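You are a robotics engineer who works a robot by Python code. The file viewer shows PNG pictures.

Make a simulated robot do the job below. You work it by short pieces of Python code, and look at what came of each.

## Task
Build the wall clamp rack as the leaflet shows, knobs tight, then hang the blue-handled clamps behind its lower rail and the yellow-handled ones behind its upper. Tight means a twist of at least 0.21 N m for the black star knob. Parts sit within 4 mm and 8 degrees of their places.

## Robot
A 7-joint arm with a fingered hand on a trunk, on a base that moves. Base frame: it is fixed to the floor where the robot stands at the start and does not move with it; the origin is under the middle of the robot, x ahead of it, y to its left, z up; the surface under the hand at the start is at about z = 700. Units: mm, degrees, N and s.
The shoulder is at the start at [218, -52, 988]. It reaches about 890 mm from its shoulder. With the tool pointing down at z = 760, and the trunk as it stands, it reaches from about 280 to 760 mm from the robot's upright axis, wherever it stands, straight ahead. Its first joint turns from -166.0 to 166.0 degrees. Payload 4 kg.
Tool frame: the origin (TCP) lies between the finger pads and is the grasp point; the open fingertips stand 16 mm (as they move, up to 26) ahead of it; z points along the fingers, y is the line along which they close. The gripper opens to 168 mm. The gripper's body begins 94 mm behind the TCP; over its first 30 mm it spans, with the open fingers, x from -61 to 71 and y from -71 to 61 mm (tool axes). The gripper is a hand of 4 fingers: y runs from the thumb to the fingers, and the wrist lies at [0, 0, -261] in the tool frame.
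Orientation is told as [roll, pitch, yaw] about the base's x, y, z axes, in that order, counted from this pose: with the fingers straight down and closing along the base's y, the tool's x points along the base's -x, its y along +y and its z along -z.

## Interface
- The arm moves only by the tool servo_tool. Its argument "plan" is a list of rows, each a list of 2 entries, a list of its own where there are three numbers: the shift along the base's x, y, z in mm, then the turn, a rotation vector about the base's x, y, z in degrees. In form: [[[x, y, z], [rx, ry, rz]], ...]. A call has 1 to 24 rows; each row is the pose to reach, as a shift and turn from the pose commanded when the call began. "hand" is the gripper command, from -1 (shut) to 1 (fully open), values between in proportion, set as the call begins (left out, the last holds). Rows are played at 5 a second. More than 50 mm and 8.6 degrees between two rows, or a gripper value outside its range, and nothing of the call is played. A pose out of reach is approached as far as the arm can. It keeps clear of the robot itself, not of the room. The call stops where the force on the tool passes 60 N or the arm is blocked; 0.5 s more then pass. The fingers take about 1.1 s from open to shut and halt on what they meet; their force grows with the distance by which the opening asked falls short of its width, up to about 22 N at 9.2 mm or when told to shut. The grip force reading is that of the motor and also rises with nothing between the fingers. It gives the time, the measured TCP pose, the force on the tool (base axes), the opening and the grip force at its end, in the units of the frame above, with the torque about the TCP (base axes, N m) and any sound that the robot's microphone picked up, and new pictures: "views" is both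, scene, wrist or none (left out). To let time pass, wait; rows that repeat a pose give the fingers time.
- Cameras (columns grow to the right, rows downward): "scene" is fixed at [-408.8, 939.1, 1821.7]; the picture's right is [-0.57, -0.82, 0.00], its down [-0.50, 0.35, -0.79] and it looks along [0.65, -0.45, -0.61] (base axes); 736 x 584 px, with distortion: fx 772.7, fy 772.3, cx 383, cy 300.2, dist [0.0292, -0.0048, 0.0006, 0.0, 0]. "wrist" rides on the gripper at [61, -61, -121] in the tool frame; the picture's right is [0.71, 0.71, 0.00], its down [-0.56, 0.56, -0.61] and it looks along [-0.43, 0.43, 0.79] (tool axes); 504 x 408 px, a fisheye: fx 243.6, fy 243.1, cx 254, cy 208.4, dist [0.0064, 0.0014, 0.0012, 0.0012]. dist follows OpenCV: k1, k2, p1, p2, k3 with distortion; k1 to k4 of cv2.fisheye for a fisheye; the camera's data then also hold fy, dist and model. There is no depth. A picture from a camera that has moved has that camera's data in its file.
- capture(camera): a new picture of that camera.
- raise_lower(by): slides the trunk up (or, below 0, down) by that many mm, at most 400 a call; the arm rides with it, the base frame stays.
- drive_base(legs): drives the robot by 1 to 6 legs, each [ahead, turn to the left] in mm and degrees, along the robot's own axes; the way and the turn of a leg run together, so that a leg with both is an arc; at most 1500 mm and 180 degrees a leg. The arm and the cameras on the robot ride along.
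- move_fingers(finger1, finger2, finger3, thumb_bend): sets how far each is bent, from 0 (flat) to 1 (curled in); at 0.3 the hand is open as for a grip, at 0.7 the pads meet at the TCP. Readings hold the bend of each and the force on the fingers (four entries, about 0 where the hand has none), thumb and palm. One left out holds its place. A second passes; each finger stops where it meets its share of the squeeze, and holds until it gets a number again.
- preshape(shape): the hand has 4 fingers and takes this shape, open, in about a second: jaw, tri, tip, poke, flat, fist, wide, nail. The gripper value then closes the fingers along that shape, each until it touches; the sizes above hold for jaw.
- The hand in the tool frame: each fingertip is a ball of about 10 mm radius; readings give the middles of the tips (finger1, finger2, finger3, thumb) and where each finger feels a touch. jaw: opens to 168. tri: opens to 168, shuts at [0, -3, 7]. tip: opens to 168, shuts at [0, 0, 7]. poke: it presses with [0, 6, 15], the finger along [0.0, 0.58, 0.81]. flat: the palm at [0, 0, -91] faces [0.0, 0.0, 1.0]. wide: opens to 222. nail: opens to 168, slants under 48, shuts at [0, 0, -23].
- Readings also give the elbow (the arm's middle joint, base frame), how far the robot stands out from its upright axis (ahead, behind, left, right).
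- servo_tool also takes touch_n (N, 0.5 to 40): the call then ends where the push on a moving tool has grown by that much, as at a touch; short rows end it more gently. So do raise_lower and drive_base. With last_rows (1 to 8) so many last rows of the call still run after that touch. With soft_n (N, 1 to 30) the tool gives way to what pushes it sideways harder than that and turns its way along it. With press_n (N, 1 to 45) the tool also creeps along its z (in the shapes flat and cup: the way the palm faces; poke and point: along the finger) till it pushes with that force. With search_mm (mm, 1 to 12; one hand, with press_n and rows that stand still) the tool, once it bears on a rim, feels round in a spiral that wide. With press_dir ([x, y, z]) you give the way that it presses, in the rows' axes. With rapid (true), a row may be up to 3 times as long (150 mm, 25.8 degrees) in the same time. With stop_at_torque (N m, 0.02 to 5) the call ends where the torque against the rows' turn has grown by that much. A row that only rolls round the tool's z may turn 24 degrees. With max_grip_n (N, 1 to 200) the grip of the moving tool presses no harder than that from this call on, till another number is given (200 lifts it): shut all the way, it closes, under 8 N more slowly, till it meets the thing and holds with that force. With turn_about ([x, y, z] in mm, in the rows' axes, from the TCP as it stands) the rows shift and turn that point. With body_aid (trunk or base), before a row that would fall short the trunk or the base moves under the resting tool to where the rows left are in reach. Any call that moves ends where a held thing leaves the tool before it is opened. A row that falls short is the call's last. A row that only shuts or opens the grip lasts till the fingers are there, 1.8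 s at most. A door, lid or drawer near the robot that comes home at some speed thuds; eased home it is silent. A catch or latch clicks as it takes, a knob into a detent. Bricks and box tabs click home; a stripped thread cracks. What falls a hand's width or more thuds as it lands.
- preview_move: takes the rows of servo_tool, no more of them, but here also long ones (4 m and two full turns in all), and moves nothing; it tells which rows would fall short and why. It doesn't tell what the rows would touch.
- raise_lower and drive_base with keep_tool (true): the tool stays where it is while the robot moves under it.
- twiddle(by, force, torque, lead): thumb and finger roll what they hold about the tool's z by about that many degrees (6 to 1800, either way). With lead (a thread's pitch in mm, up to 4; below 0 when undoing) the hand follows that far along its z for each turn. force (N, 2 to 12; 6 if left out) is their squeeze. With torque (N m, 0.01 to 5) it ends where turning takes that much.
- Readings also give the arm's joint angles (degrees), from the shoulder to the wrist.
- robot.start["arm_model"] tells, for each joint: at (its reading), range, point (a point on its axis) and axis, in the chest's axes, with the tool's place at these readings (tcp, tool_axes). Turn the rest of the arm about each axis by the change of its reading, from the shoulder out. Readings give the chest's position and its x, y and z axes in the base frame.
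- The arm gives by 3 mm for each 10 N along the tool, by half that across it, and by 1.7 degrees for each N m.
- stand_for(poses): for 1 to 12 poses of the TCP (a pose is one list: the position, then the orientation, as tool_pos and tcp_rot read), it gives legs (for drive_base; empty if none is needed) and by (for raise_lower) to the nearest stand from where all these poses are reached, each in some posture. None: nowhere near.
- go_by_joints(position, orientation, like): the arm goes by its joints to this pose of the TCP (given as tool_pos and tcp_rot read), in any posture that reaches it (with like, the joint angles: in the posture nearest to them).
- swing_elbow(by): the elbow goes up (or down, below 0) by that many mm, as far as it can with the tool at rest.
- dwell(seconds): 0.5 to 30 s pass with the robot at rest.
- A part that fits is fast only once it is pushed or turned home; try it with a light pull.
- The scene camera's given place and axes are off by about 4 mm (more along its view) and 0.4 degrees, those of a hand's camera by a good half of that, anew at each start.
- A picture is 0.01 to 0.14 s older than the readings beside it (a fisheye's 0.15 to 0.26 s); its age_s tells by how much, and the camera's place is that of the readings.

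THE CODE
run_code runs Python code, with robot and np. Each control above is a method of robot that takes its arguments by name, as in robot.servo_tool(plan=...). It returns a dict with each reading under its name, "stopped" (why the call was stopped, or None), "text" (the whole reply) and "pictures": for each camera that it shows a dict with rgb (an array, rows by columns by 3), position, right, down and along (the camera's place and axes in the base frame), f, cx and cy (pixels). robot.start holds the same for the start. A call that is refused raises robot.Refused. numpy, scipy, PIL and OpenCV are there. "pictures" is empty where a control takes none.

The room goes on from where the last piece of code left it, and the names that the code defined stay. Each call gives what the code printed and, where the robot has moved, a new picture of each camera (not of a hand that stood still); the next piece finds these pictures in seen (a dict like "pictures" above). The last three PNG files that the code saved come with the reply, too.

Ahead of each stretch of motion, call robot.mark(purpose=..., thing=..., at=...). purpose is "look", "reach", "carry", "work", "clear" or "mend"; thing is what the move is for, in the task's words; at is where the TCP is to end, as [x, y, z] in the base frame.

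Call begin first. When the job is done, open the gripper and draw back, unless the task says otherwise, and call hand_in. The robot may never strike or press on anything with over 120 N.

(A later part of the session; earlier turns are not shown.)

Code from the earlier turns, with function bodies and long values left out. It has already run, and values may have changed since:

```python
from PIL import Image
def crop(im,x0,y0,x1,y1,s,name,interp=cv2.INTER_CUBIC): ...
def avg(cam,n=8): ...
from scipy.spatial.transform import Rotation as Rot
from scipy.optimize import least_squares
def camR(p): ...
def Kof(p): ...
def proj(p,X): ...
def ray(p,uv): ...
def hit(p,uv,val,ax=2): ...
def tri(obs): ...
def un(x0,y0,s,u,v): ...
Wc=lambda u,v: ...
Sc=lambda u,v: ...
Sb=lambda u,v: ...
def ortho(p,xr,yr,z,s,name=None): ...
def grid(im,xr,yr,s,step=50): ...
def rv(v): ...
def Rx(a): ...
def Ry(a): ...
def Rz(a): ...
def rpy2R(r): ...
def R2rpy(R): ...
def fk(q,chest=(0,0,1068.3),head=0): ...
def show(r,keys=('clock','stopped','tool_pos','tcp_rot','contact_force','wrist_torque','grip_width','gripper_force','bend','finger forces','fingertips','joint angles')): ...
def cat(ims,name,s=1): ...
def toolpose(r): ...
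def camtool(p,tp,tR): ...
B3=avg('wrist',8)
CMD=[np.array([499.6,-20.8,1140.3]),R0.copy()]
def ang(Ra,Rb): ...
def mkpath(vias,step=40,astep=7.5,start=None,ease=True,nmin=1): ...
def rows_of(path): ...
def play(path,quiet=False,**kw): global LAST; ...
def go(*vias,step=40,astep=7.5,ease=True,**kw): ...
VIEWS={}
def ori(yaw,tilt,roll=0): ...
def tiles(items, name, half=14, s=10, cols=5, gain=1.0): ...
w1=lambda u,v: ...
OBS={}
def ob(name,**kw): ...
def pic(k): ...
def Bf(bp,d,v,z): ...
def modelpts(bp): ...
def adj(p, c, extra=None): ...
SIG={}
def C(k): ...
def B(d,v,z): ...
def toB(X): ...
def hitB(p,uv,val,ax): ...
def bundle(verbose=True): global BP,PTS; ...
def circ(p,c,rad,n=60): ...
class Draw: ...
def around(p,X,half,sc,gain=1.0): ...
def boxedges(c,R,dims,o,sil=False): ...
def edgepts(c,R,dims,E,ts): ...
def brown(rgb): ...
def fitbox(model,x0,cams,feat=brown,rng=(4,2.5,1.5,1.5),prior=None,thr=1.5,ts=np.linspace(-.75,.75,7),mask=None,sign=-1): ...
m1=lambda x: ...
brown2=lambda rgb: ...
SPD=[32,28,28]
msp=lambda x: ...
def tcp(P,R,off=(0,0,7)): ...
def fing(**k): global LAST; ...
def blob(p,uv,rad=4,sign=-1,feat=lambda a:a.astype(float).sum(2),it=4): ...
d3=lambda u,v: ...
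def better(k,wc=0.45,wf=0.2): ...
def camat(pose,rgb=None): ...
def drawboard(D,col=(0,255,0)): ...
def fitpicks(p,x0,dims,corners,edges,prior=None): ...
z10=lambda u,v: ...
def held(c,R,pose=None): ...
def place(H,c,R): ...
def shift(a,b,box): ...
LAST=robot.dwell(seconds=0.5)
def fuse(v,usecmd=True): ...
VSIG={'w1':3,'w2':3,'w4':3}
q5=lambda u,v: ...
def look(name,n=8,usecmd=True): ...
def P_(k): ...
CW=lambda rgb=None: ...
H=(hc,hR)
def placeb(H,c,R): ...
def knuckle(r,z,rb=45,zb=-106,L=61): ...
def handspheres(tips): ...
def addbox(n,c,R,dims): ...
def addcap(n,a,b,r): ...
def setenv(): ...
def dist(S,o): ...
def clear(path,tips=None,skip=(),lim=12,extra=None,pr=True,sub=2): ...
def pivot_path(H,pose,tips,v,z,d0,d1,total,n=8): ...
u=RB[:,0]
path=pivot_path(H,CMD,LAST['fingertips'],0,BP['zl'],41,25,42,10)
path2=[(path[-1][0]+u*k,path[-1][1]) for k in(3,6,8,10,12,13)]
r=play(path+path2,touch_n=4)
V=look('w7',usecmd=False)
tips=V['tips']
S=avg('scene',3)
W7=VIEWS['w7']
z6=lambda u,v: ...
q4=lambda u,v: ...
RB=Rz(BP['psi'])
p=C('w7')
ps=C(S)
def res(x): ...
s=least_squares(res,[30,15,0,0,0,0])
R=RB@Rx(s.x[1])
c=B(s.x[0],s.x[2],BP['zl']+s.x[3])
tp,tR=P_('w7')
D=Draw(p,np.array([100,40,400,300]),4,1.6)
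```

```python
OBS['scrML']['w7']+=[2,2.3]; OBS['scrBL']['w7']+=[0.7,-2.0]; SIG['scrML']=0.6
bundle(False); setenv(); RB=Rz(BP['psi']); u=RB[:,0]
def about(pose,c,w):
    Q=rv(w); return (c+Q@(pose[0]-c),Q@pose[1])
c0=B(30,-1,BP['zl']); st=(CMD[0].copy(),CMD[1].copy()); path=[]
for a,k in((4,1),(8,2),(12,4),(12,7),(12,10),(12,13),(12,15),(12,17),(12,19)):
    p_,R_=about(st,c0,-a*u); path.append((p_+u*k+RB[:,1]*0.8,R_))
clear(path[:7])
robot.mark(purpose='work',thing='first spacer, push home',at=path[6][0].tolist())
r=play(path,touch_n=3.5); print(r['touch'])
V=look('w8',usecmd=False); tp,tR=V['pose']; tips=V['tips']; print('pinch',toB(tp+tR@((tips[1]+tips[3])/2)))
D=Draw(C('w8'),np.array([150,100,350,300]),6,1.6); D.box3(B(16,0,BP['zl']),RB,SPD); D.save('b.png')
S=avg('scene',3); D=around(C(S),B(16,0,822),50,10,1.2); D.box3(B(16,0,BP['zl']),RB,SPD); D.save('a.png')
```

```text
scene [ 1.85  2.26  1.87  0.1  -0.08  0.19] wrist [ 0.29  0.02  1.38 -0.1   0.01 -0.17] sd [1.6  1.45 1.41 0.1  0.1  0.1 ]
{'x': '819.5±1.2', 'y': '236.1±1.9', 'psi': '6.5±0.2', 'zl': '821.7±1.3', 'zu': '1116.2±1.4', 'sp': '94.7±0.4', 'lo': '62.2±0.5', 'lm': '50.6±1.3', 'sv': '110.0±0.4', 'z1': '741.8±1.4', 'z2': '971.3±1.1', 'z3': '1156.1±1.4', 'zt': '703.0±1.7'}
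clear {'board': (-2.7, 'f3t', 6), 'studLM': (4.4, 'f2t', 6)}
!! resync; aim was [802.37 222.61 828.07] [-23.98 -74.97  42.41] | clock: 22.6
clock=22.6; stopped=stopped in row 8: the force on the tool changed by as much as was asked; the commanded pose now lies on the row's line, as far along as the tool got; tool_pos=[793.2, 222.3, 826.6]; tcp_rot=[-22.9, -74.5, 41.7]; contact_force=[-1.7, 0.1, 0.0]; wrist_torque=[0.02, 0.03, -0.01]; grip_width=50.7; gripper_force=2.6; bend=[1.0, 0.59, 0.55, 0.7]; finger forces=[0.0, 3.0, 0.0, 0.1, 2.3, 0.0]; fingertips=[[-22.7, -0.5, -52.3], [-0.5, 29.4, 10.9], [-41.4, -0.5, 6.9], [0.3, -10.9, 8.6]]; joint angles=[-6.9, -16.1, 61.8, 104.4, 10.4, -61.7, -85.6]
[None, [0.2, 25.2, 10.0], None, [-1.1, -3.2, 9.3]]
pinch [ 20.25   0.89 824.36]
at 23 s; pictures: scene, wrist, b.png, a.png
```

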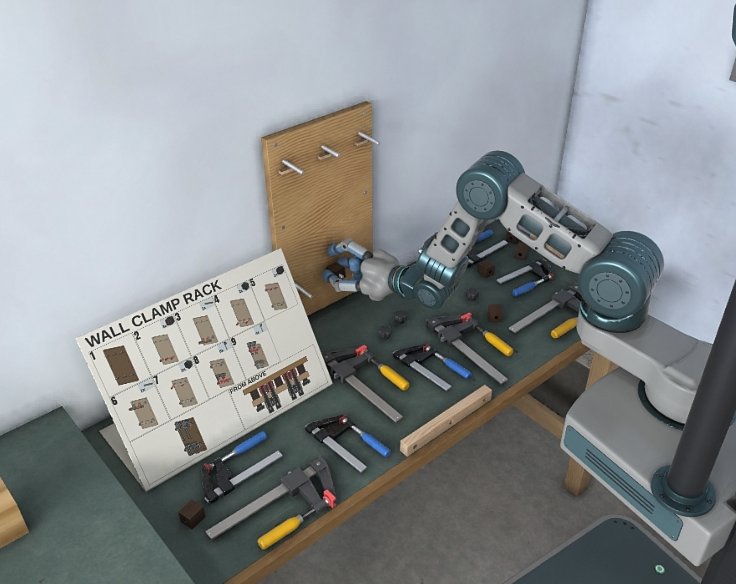

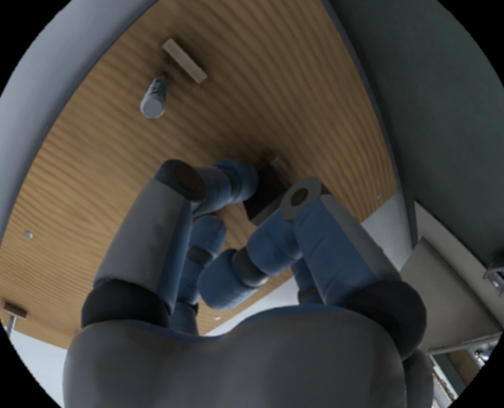

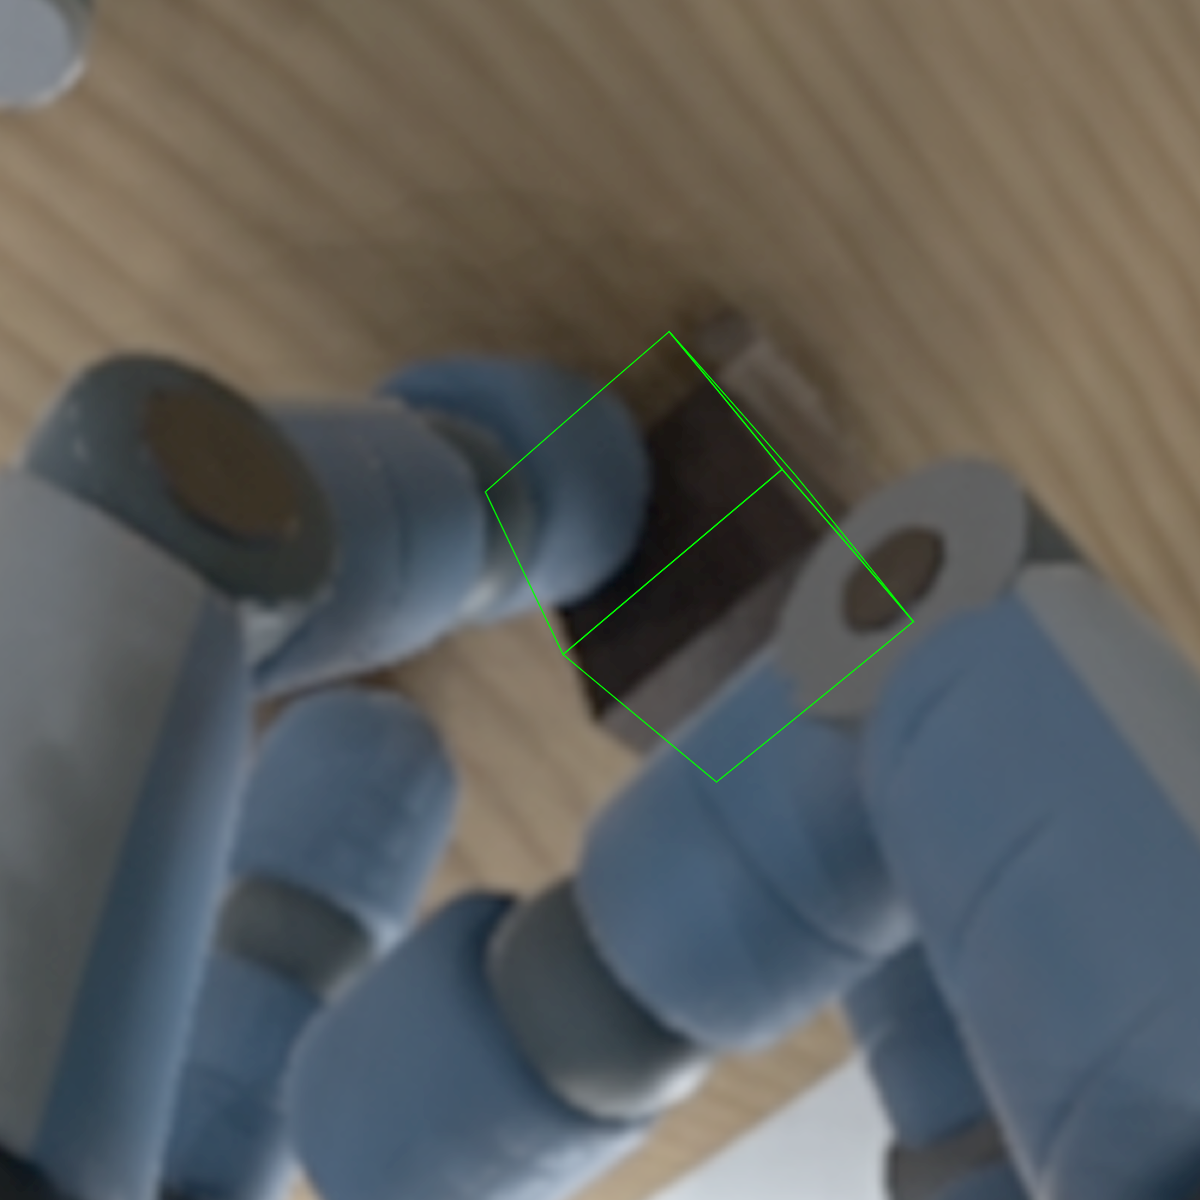

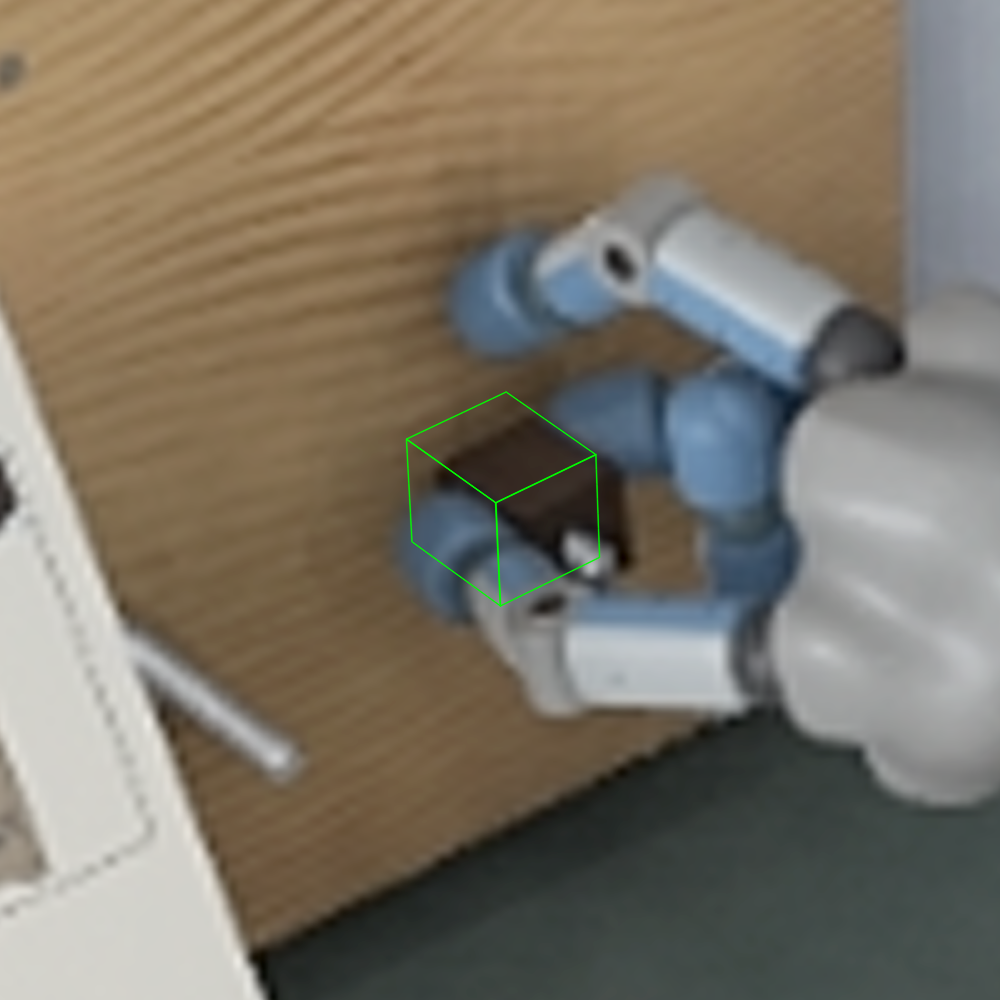

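```python
W8=VIEWS['w8']; p=C('w8'); ps=C(S)
def onstud(v,z,obs,x0=(25,0)):
    # obs: (cam, corners, edges)
    def res(x):
        R=RB@Rx(x[1]); c=B(x[0],v+x[2],z+x[3]); h=np.array(SPD)/2; out=[x[2]/.8,x[3]/.8]
        for cam,co,ed,sg in obs:
            for k,uv in co.items(): out+=list((proj(cam,c+R@(np.array(k)*h))[0]-uv)/sg)
            for (a,b),uv in ed:
                P=proj(cam,[c+R@((np.array(a)+(np.array(b)-np.array(a))*t)*h) for t in np.linspace(0,1,21)]); i=np.clip(np.argmin(np.linalg.norm(P-uv,axis=1)),1,19)
                t=P[i+1]-P[i-1]; t/=np.linalg.norm(t); d=np.array(uv)-P[i]; out.append((t[0]*d[1]-t[1]*d[0])/sg)
        return np.array(out)
    s=least_squares(res,[*x0,0,0]); print(s.x,s.fun); return B(s.x[0],v+s.x[2],z+s.x[3]),RB@Rx(s.x[1])
ow=(p,{(1,-1,-1):z6(718,378),(-1,-1,1):z6(597,720)},[(((-1,-1,-1),(-1,-1,1)),z6(790,560)),(((1,-1,1),(-1,-1,1)),z6(562,608)),(((1,-1,-1),(1,-1,1)),z6(652,440)),(((-1,-1,1),(-1,1,1)),z6(645,752))],.5)
os_=(ps,{(1,-1,1):D.px(525,418),(-1,-1,1):D.px(612,480),(-1,-1,-1):D.px(632,565),(1,1,1):D.px(435,470)},[],.7)
onstud(0,BP['zl'],[ow]); onstud(0,BP['zl'],[os_]); c,R=onstud(0,BP['zl'],[ow,os_])
D=Draw(p,np.array([120,20,330,250]),5,1.8); D.box3(c,R,SPD); drawboard(D)
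for v in(0,-BP['sp']): D.box3(B(4,v,BP['zl']-18.3),RB,[8,30,6],(255,128,0))
D.save('b.png')
```

```text
[25.86  2.4   1.56 -0.17] [ 1.95 -0.21 -0.72 -0.51  2.6  -1.36  3.   -3.04 -3.3  -0.06]
[26.84 -8.06  0.31 -0.29] [ 0.39 -0.37  0.3  -1.    0.78 -0.84  0.38  0.63 -0.89  0.36]
[25.99  1.52  1.5  -0.35] [ 1.87 -0.43 -1.13 -0.82  2.92 -0.72  2.78 -3.03 -3.41  0.03  0.66 -0.36  1.12 -0.2  -1.62  2.53 -0.78 -1.41]
at 23 s; pictures: b.png
```

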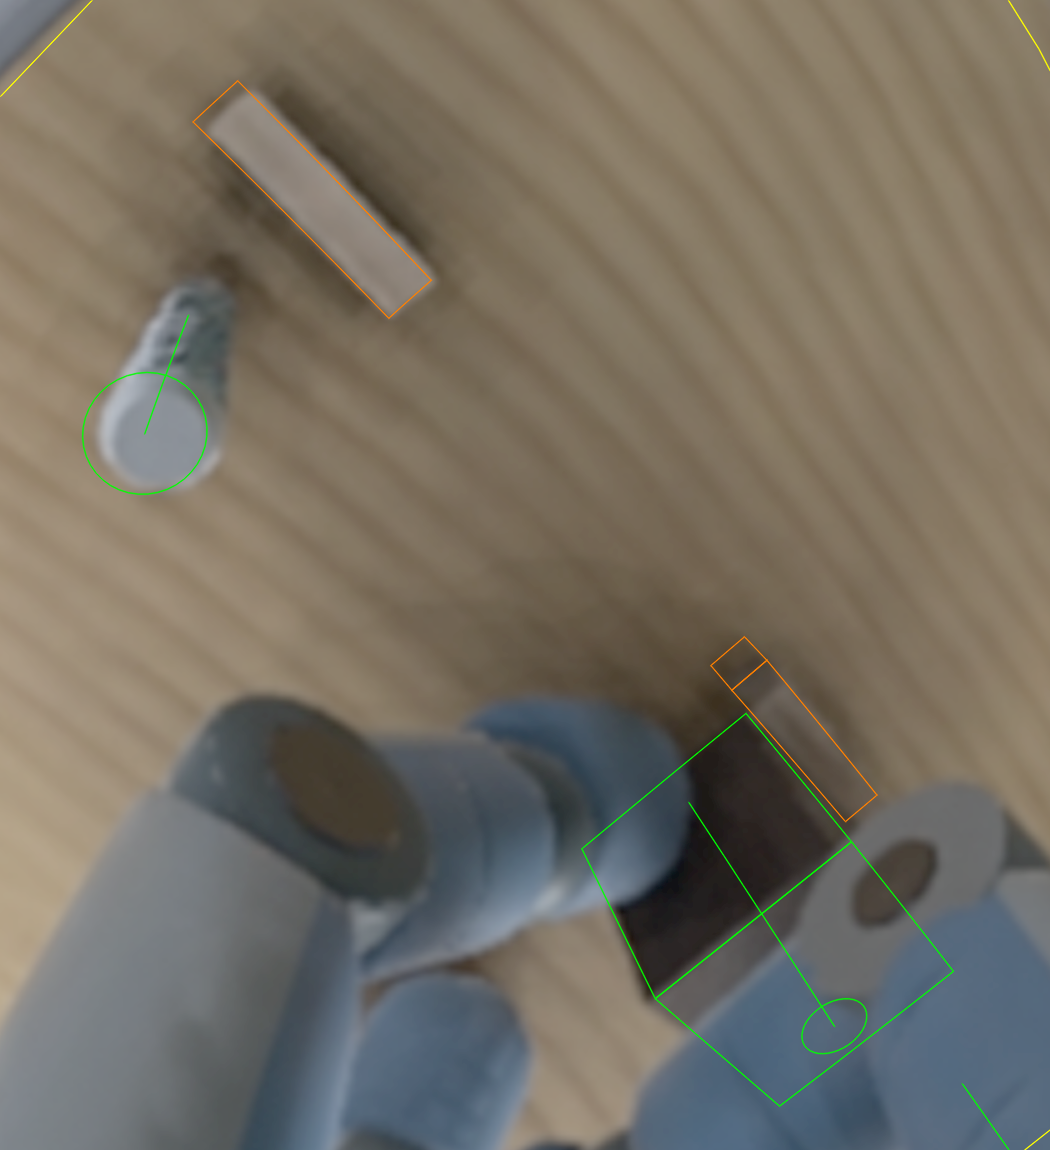

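```python
robot.mark(purpose='mend',thing='first spacer, caught on its ledge',at=(CMD[0]-3*u).tolist())
tips=np.array(LAST['fingertips']); m=CMD[0]+CMD[1]@((tips[1]+tips[3])/2); st=(CMD[0].copy(),CMD[1].copy()); path=[]
for t in(.25,.5,.75,1,1,1):
    p_,R_=about(st,m,-12*t*RB[:,1]); path.append((p_-u*3*min(1,2*t)+np.array([0,0,1.0*t]),R_))
r=play(path); print(r['touch'],r.get('mean force'))
V=look('w9',usecmd=False); tp,tR=V['pose']; tips=V['tips']; print('tips',toB(tp+tips@tR.T)-[0,0,BP['zl']])
D=Draw(C('w9'),np.array([200,130,320,250]),10,2.0); D.save('b.png')
S=avg('scene',5); D=around(C(S),B(16,0,822),30,16,1.6); D.save('a.png')
D2=Draw(C('w9'),np.array([0,0,504,408]),2.5,1.2); drawboard(D2); D2.save('c.png')
```

```text
clock=24.0; stopped=None; tool_pos=[791.8, 221.6, 826.5]; tcp_rot=[-74.3, -81.0, 91.8]; contact_force=[0.2, -0.2, -0.2]; wrist_torque=[-0.03, 0.0, 0.0]; grip_width=48.8; gripper_force=4.0; bend=[1.0, 0.59, 0.55, 0.69]; finger forces=[0.0, 3.9, 0.0, 0.0, 3.9, 0.0]; fingertips=[[-22.7, -0.5, -52.3], [-0.5, 29.4, 10.9], [-41.4, -0.5, 6.9], [-0.2, -9.0, 5.8]]; joint angles=[-16.2, -4.5, 72.4, 99.4, 17.5, -78.9, -81.3]
  err [ 2.1  -0.3   0.47] [-0.1  -0.09 -0.36]
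[None, [-0.2, 26.6, 10.1], None, [-0.4, -2.4, 8.1]] [0.12, -0.33, 0.25]
tips [[ 80.5  -17.73  29.33]
 [ 24.52  19.71   0.28]
 [ 22.18  -3.71  45.32]
 [ 22.14 -18.53   5.93]]
at 24 s; pictures: scene, wrist, b.png, a.png, c.png
```

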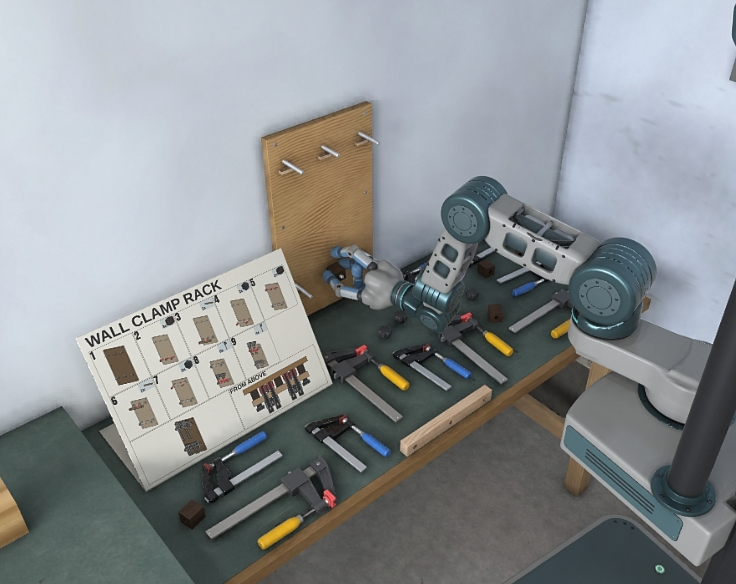

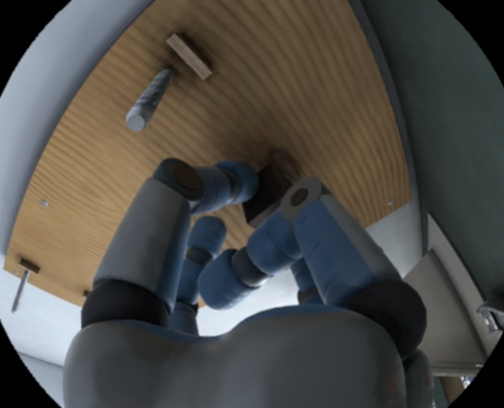

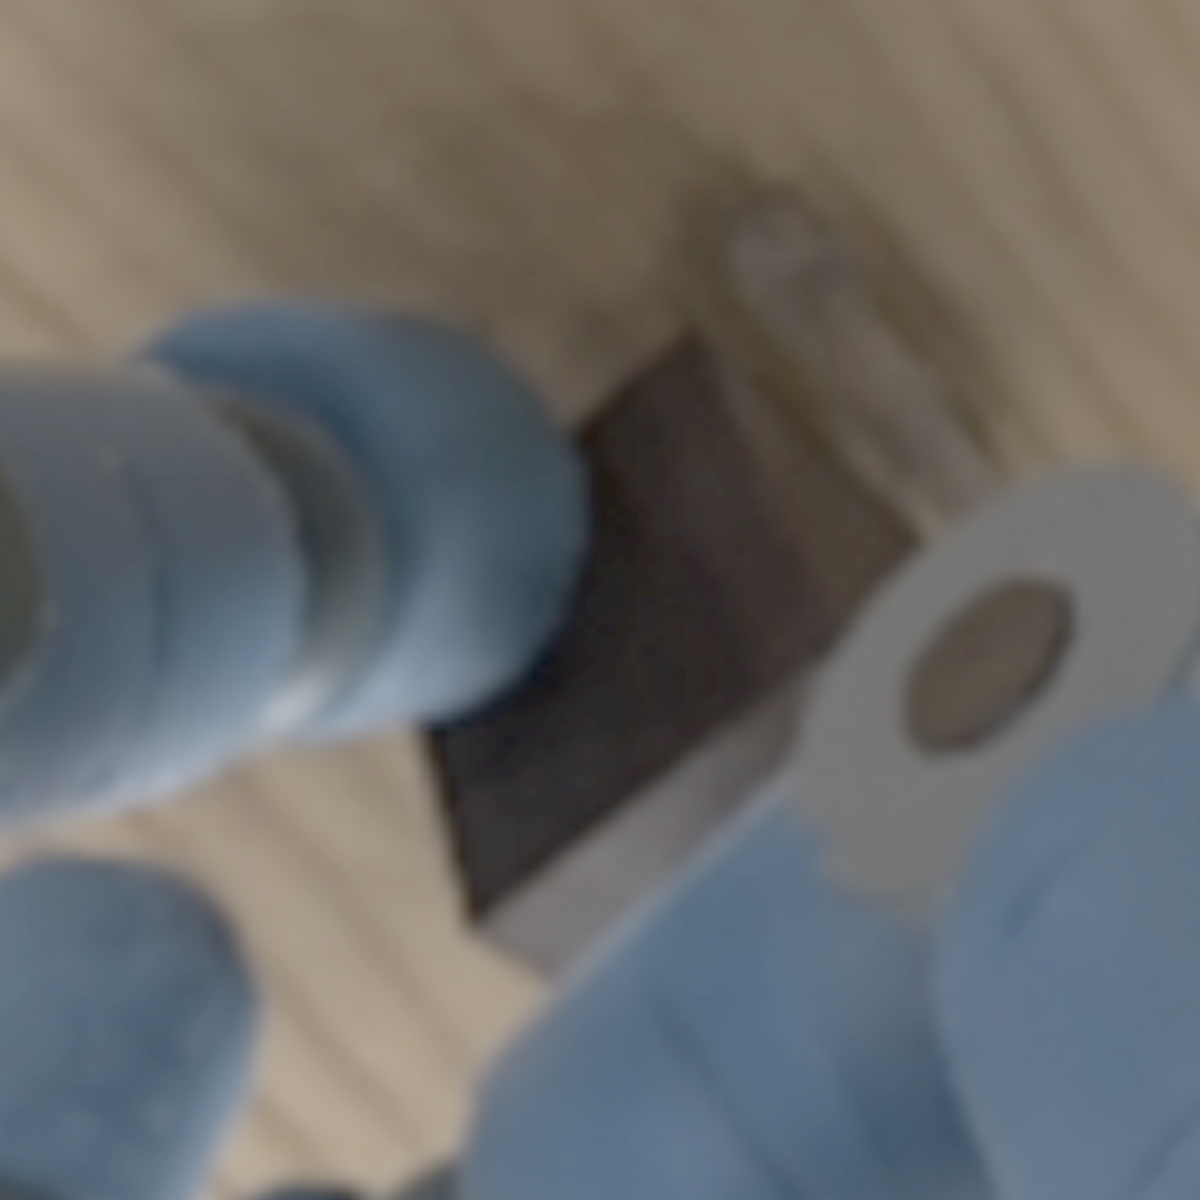

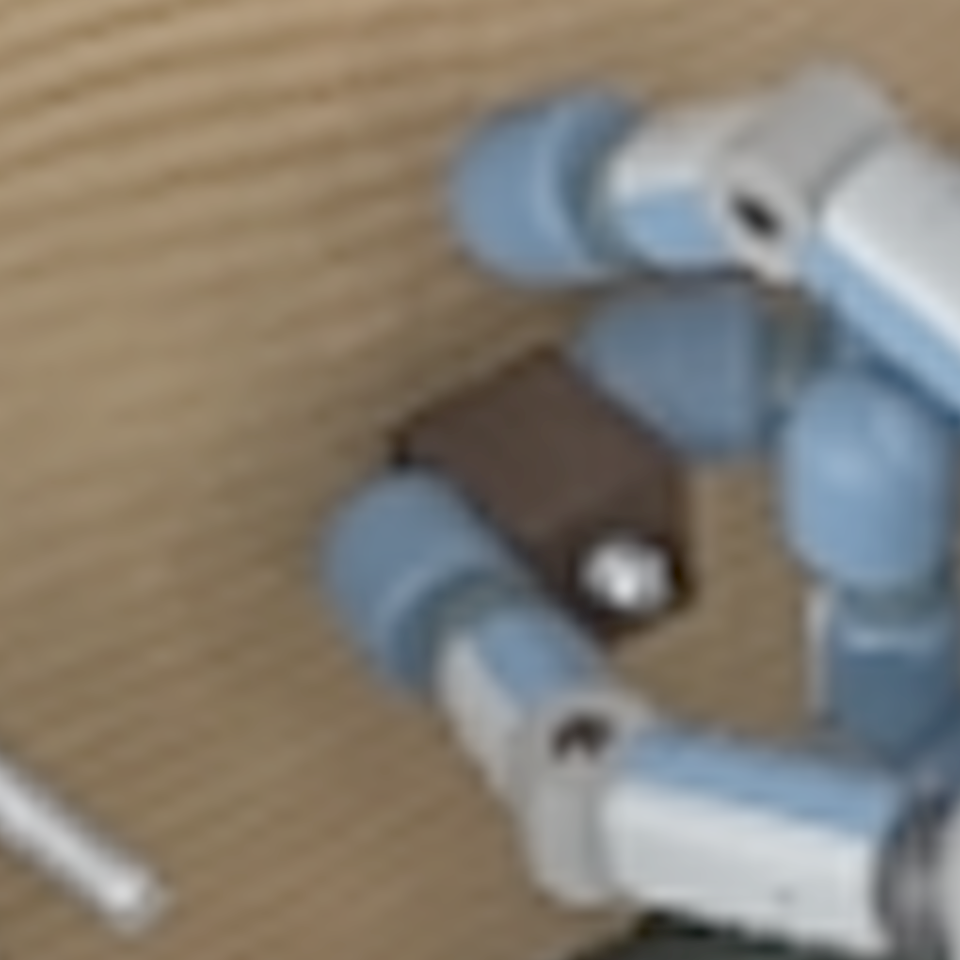

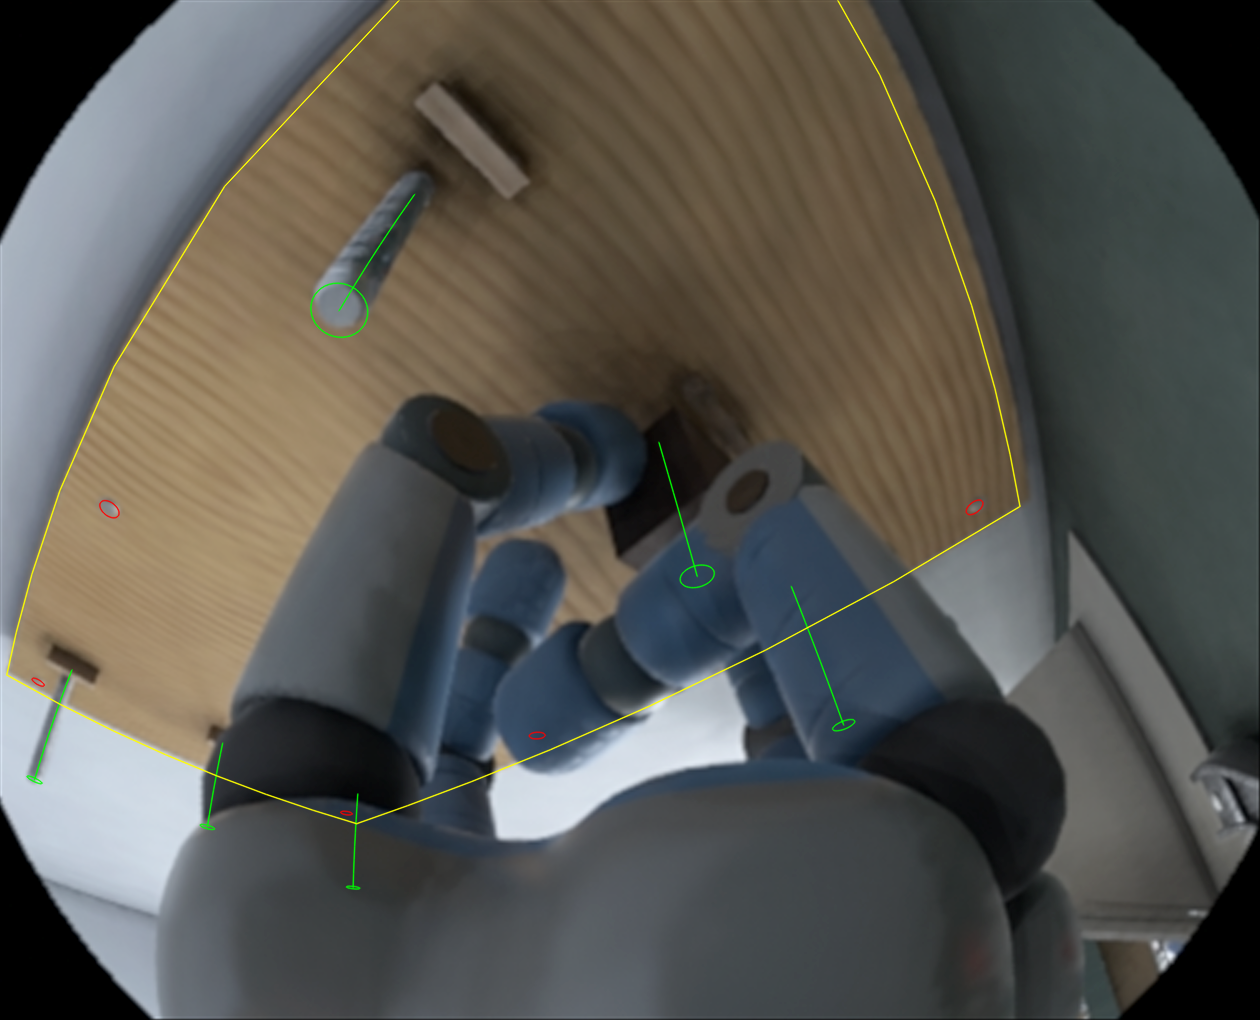

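```python
W9=VIEWS['w9']; q25=lambda u,v:(u/2.5,v/2.5)
ob('tLR',w9=q25(339,305)); ob('scrMR',w9=q25(109,508)); ob('scrBL',w9=q25(975,505)); ob('tUR',w9=q25(34,778))
bundle(False); setenv(); RB=Rz(BP['psi']); u=RB[:,0]
p=C('w9'); ps=C(S)
ow=(p,{(1,-1,-1):z10(697,332),(-1,-1,1):z10(472,922)},[(((-1,-1,-1),(-1,-1,1)),z10(810,675)),(((1,-1,1),(-1,-1,1)),z10(425,735)),(((1,-1,-1),(1,-1,1)),z10(585,430)),(((-1,-1,1),(-1,1,1)),z10(545,975)),(((1,-1,-1),(1,1,-1)),z10(915,535))],.5)
os_=(ps,{(1,-1,1):D.px(548,342),(-1,-1,1):D.px(690,470),(-1,-1,-1):D.px(695,605),(1,1,1):D.px(385,440)},[],.7)
onstud(0,BP['zl'],[ow]); onstud(0,BP['zl'],[os_]); c,R=onstud(0,BP['zl'],[ow,os_])
cc,RR,f,sd=fitpicks(p,(c,R),SPD,ow[1],ow[2],prior=lambda c_,R_:(toB(c_)[1:]-[0,BP['zl']])/1.0); print(toB(cc),np.degrees(Rot.from_matrix(RB.T@RR).as_rotvec()),f,sd)
D2=Draw(p,np.array([200,130,320,250]),8,2.0); D2.box3(c,R,SPD); D2.box3(cc,RR,SPD,(255,0,255)); D2.box3(B(5,0,BP['zl']-18.3),RB,[10,28,6],(255,128,0)); D2.save('b.png')
D.box3(c,R,SPD); D.save('a.png')
```

```text
scene [ 1.68  2.02  2.3   0.09 -0.1   0.18] wrist [-0.24 -0.04  1.34 -0.11  0.04 -0.19] sd [1.28 1.08 1.36 0.09 0.09 0.08]
{'x': '819.9±0.7', 'y': '235.5±1.8', 'psi': '6.5±0.2', 'zl': '821.8±0.9', 'zu': '1116.2±1.3', 'sp': '94.7±0.4', 'lo': '62.0±0.4', 'lm': '50.5±1.3', 'sv': '109.9±0.4', 'z1': '741.8±1.0', 'z2': '971.4±0.8', 'z3': '1156.1±1.3', 'zt': '703.2±1.5'}
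[25.51 -5.91  2.87  0.06] [ 3.59  0.08  2.69 -0.42 -3.27  0.87 -0.74 -0.23 -0.07 -1.14  2.46]
[29.91 -3.32  0.3  -0.27] [ 0.38 -0.33 -0.28  0.72 -0.03 -1.68  0.82  0.56  0.05 -0.39]
[27.43 -5.16  1.24 -0.67] [ 1.55 -0.83  3.83 -1.48 -3.8   1.34  0.28 -0.79 -0.57 -2.08  3.01 -1.99  0.36 -1.76 -2.04 -0.45 -0.06 -1.61 -0.29]
[ 26.85   1.79 821.36] [-4.08 -4.24 -0.16] [ 1.45 -0.66  0.34  1.29 -0.99 -0.63 -0.76  0.03 -0.61  1.79 -0.41] [0.91 0.83 0.4  0.7  0.74 0.75]
at 24 s; pictures: b.png, a.png
```

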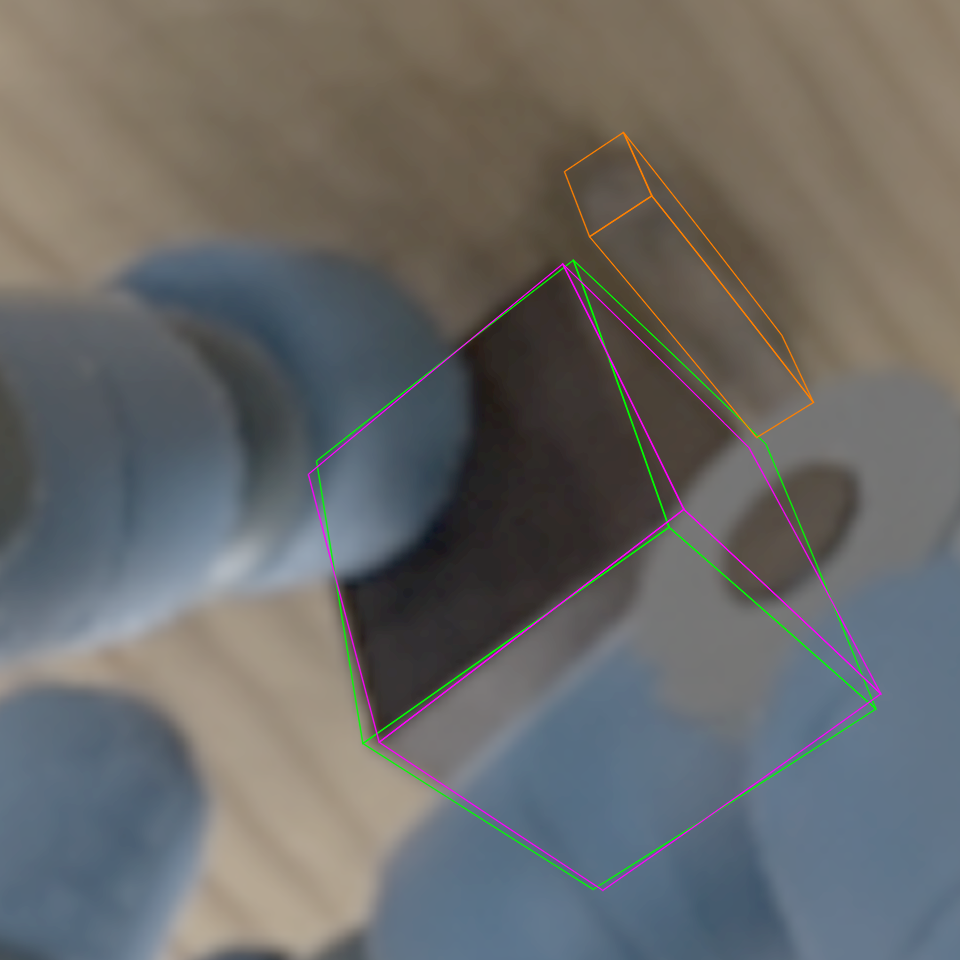

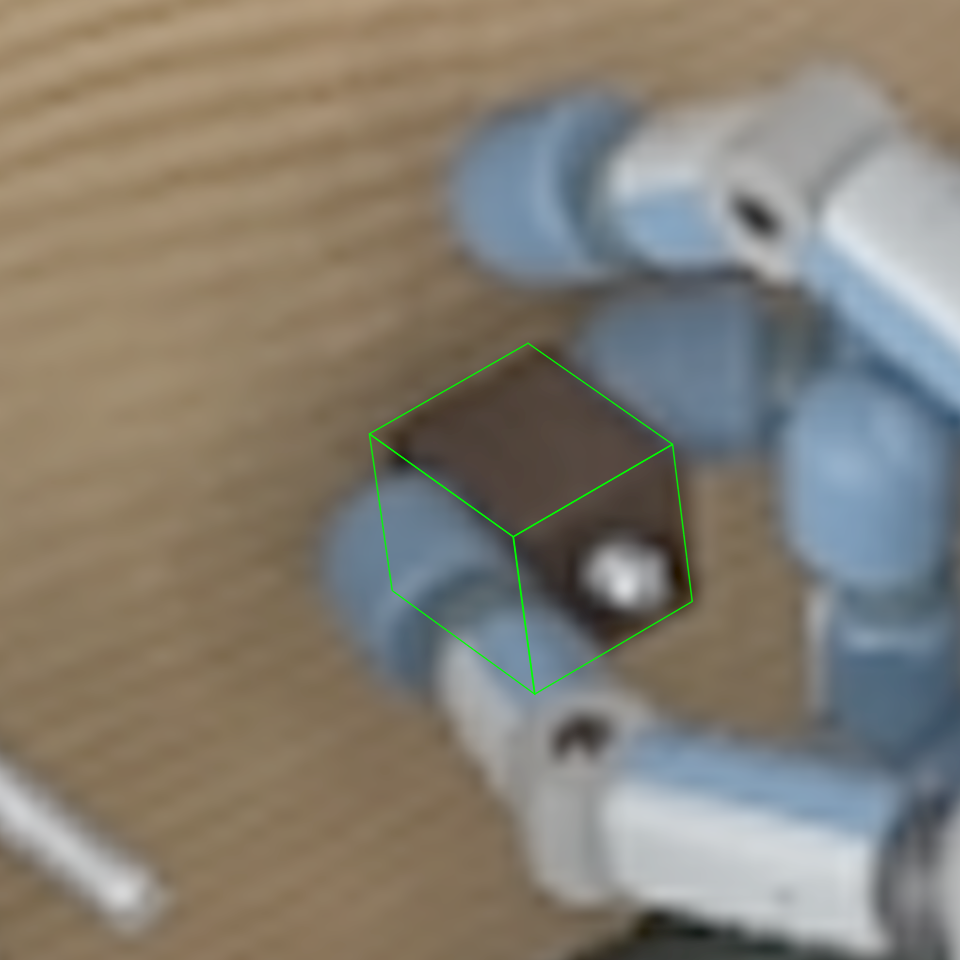

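```python
c0=B(28,0,BP['zl']); st=(CMD[0].copy(),CMD[1].copy()); path=[]
for a,k in((2.5,0),(4.5,1),(4.5,3),(4.5,6),(4.5,9),(4.5,11),(4.5,12.5),(4.5,14)):
    p_,R_=about(st,c0,a*u); path.append((p_+u*k,R_))
robot.mark(purpose='work',thing='first spacer, push home',at=path[6][0].tolist())
r=play(path,touch_n=3.5); print(r['touch'])
V=look('w10',usecmd=False); tp,tR=V['pose']; tips=V['tips']; print('tips',toB(tp+tips@tR.T)-[0,0,BP['zl']])
D=Draw(C('w10'),np.array([200,130,320,250]),8,2.0); D.box3(B(16,0,BP['zl']),RB,SPD); D.save('b.png')
S=avg('scene',5); D=around(C(S),B(16,0,822),30,16,1.6); D.box3(B(16,0,BP['zl']),RB,SPD); D.save('a.png')
```

```text
!! resync; aim was [803.65 223.18 825.23] [-68.74 -85.57  86.63] | clock: 26.4
clock=26.4; stopped=stopped in row 8: the force on the tool changed by as much as was asked; the commanded pose now lies on the row's line, as far along as the tool got; tool_pos=[801.6, 222.3, 825.8]; tcp_rot=[-70.8, -86.0, 88.4]; contact_force=[-4.1, -0.6, 0.9]; wrist_torque=[0.02, -0.01, -0.03]; grip_width=49.6; gripper_force=5.1; bend=[1.0, 0.59, 0.55, 0.7]; finger forces=[0.0, 3.6, 0.0, 0.0, 6.3, 0.1]; fingertips=[[-22.7, -0.5, -52.3], [0.0, 31.7, 11.8], [-41.4, -0.5, 6.9], [0.3, -10.2, 6.7]]; joint angles=[-14.2, -6.3, 74.1, 95.9, 15.1, -78.1, -79.0]
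[None, [0.6, 26.4, 11.1], None, [-1.6, -5.7, 12.7]]
tips [[ 70.58 -19.64  27.37]
 [ 14.1   22.51   1.05]
 [ 12.29  -7.04  44.61]
 [ 11.07 -19.51   3.67]]
at 26 s; pictures: scene, wrist, b.png, a.png
```

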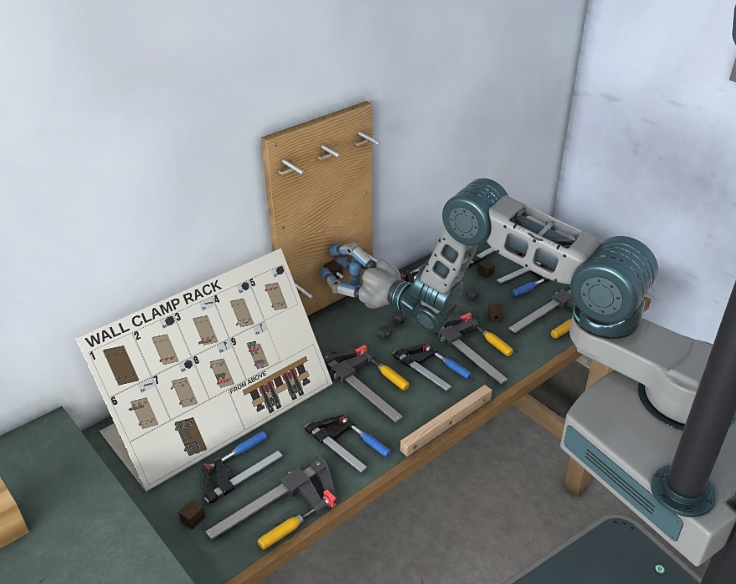

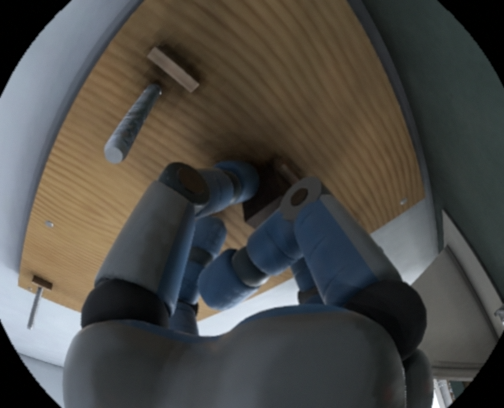

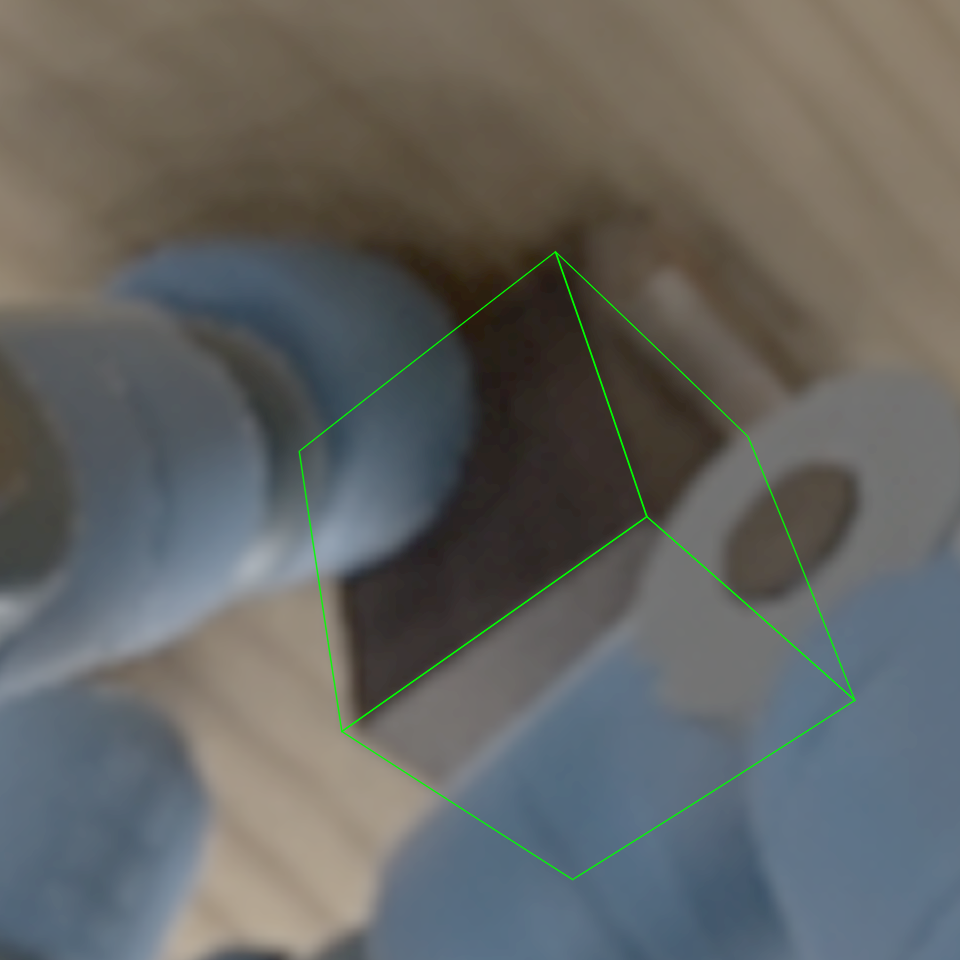

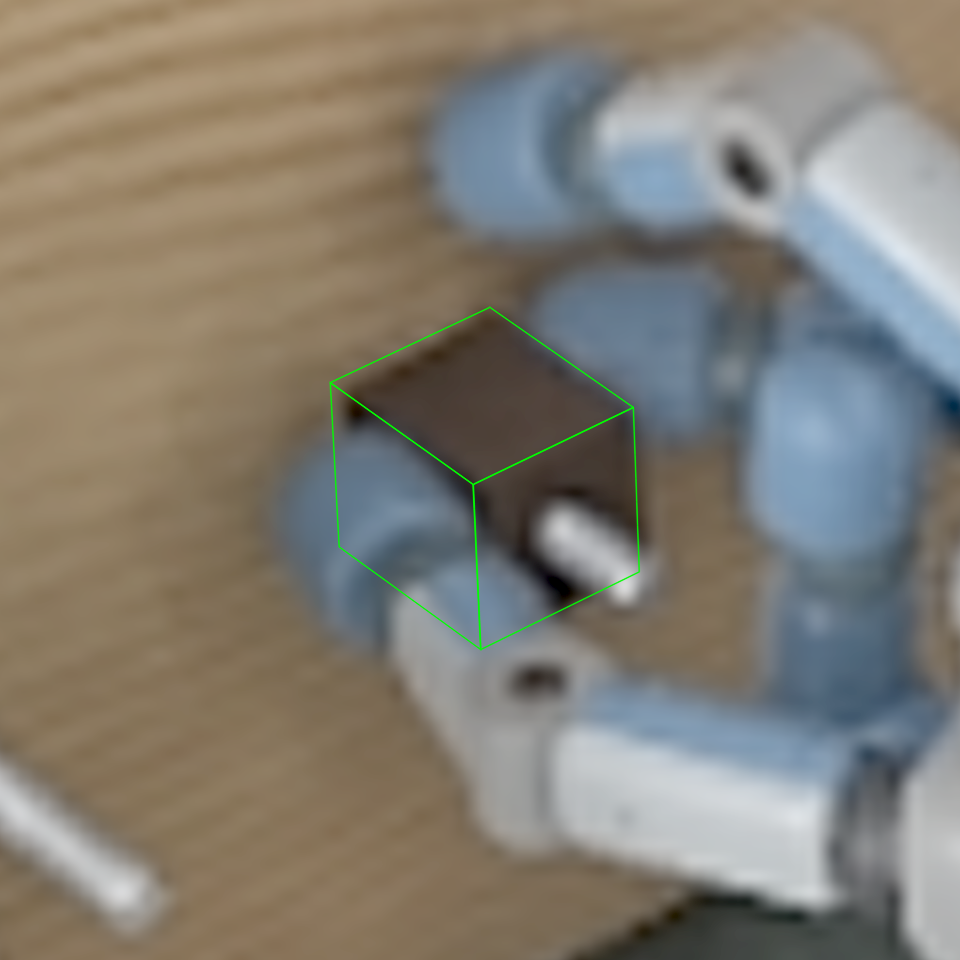

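```python
def orth(p,xr,yr,z,s,gain=1.5,step=20):
    im=ortho(p,xr,yr,z,s); im=(255*(im/255.)**(1/gain)).astype(np.uint8); return grid(im,xr,yr,s,step)
xr=(390,670);yr=(-30,230)
cat([orth(C('w1'),xr,yr,716,3),orth(C('w0'),xr,yr,716,3)],'a.png')
xr=(590,880);yr=(-370,90)
Image.fromarray(orth(C(B3),xr,yr,713,3.2)).save('b.png')
Image.fromarray(orth(C('s'),xr,yr,713,3.2)).save('c.png')
```

```text
at 26 s; pictures: a.png, b.png, c.png
```

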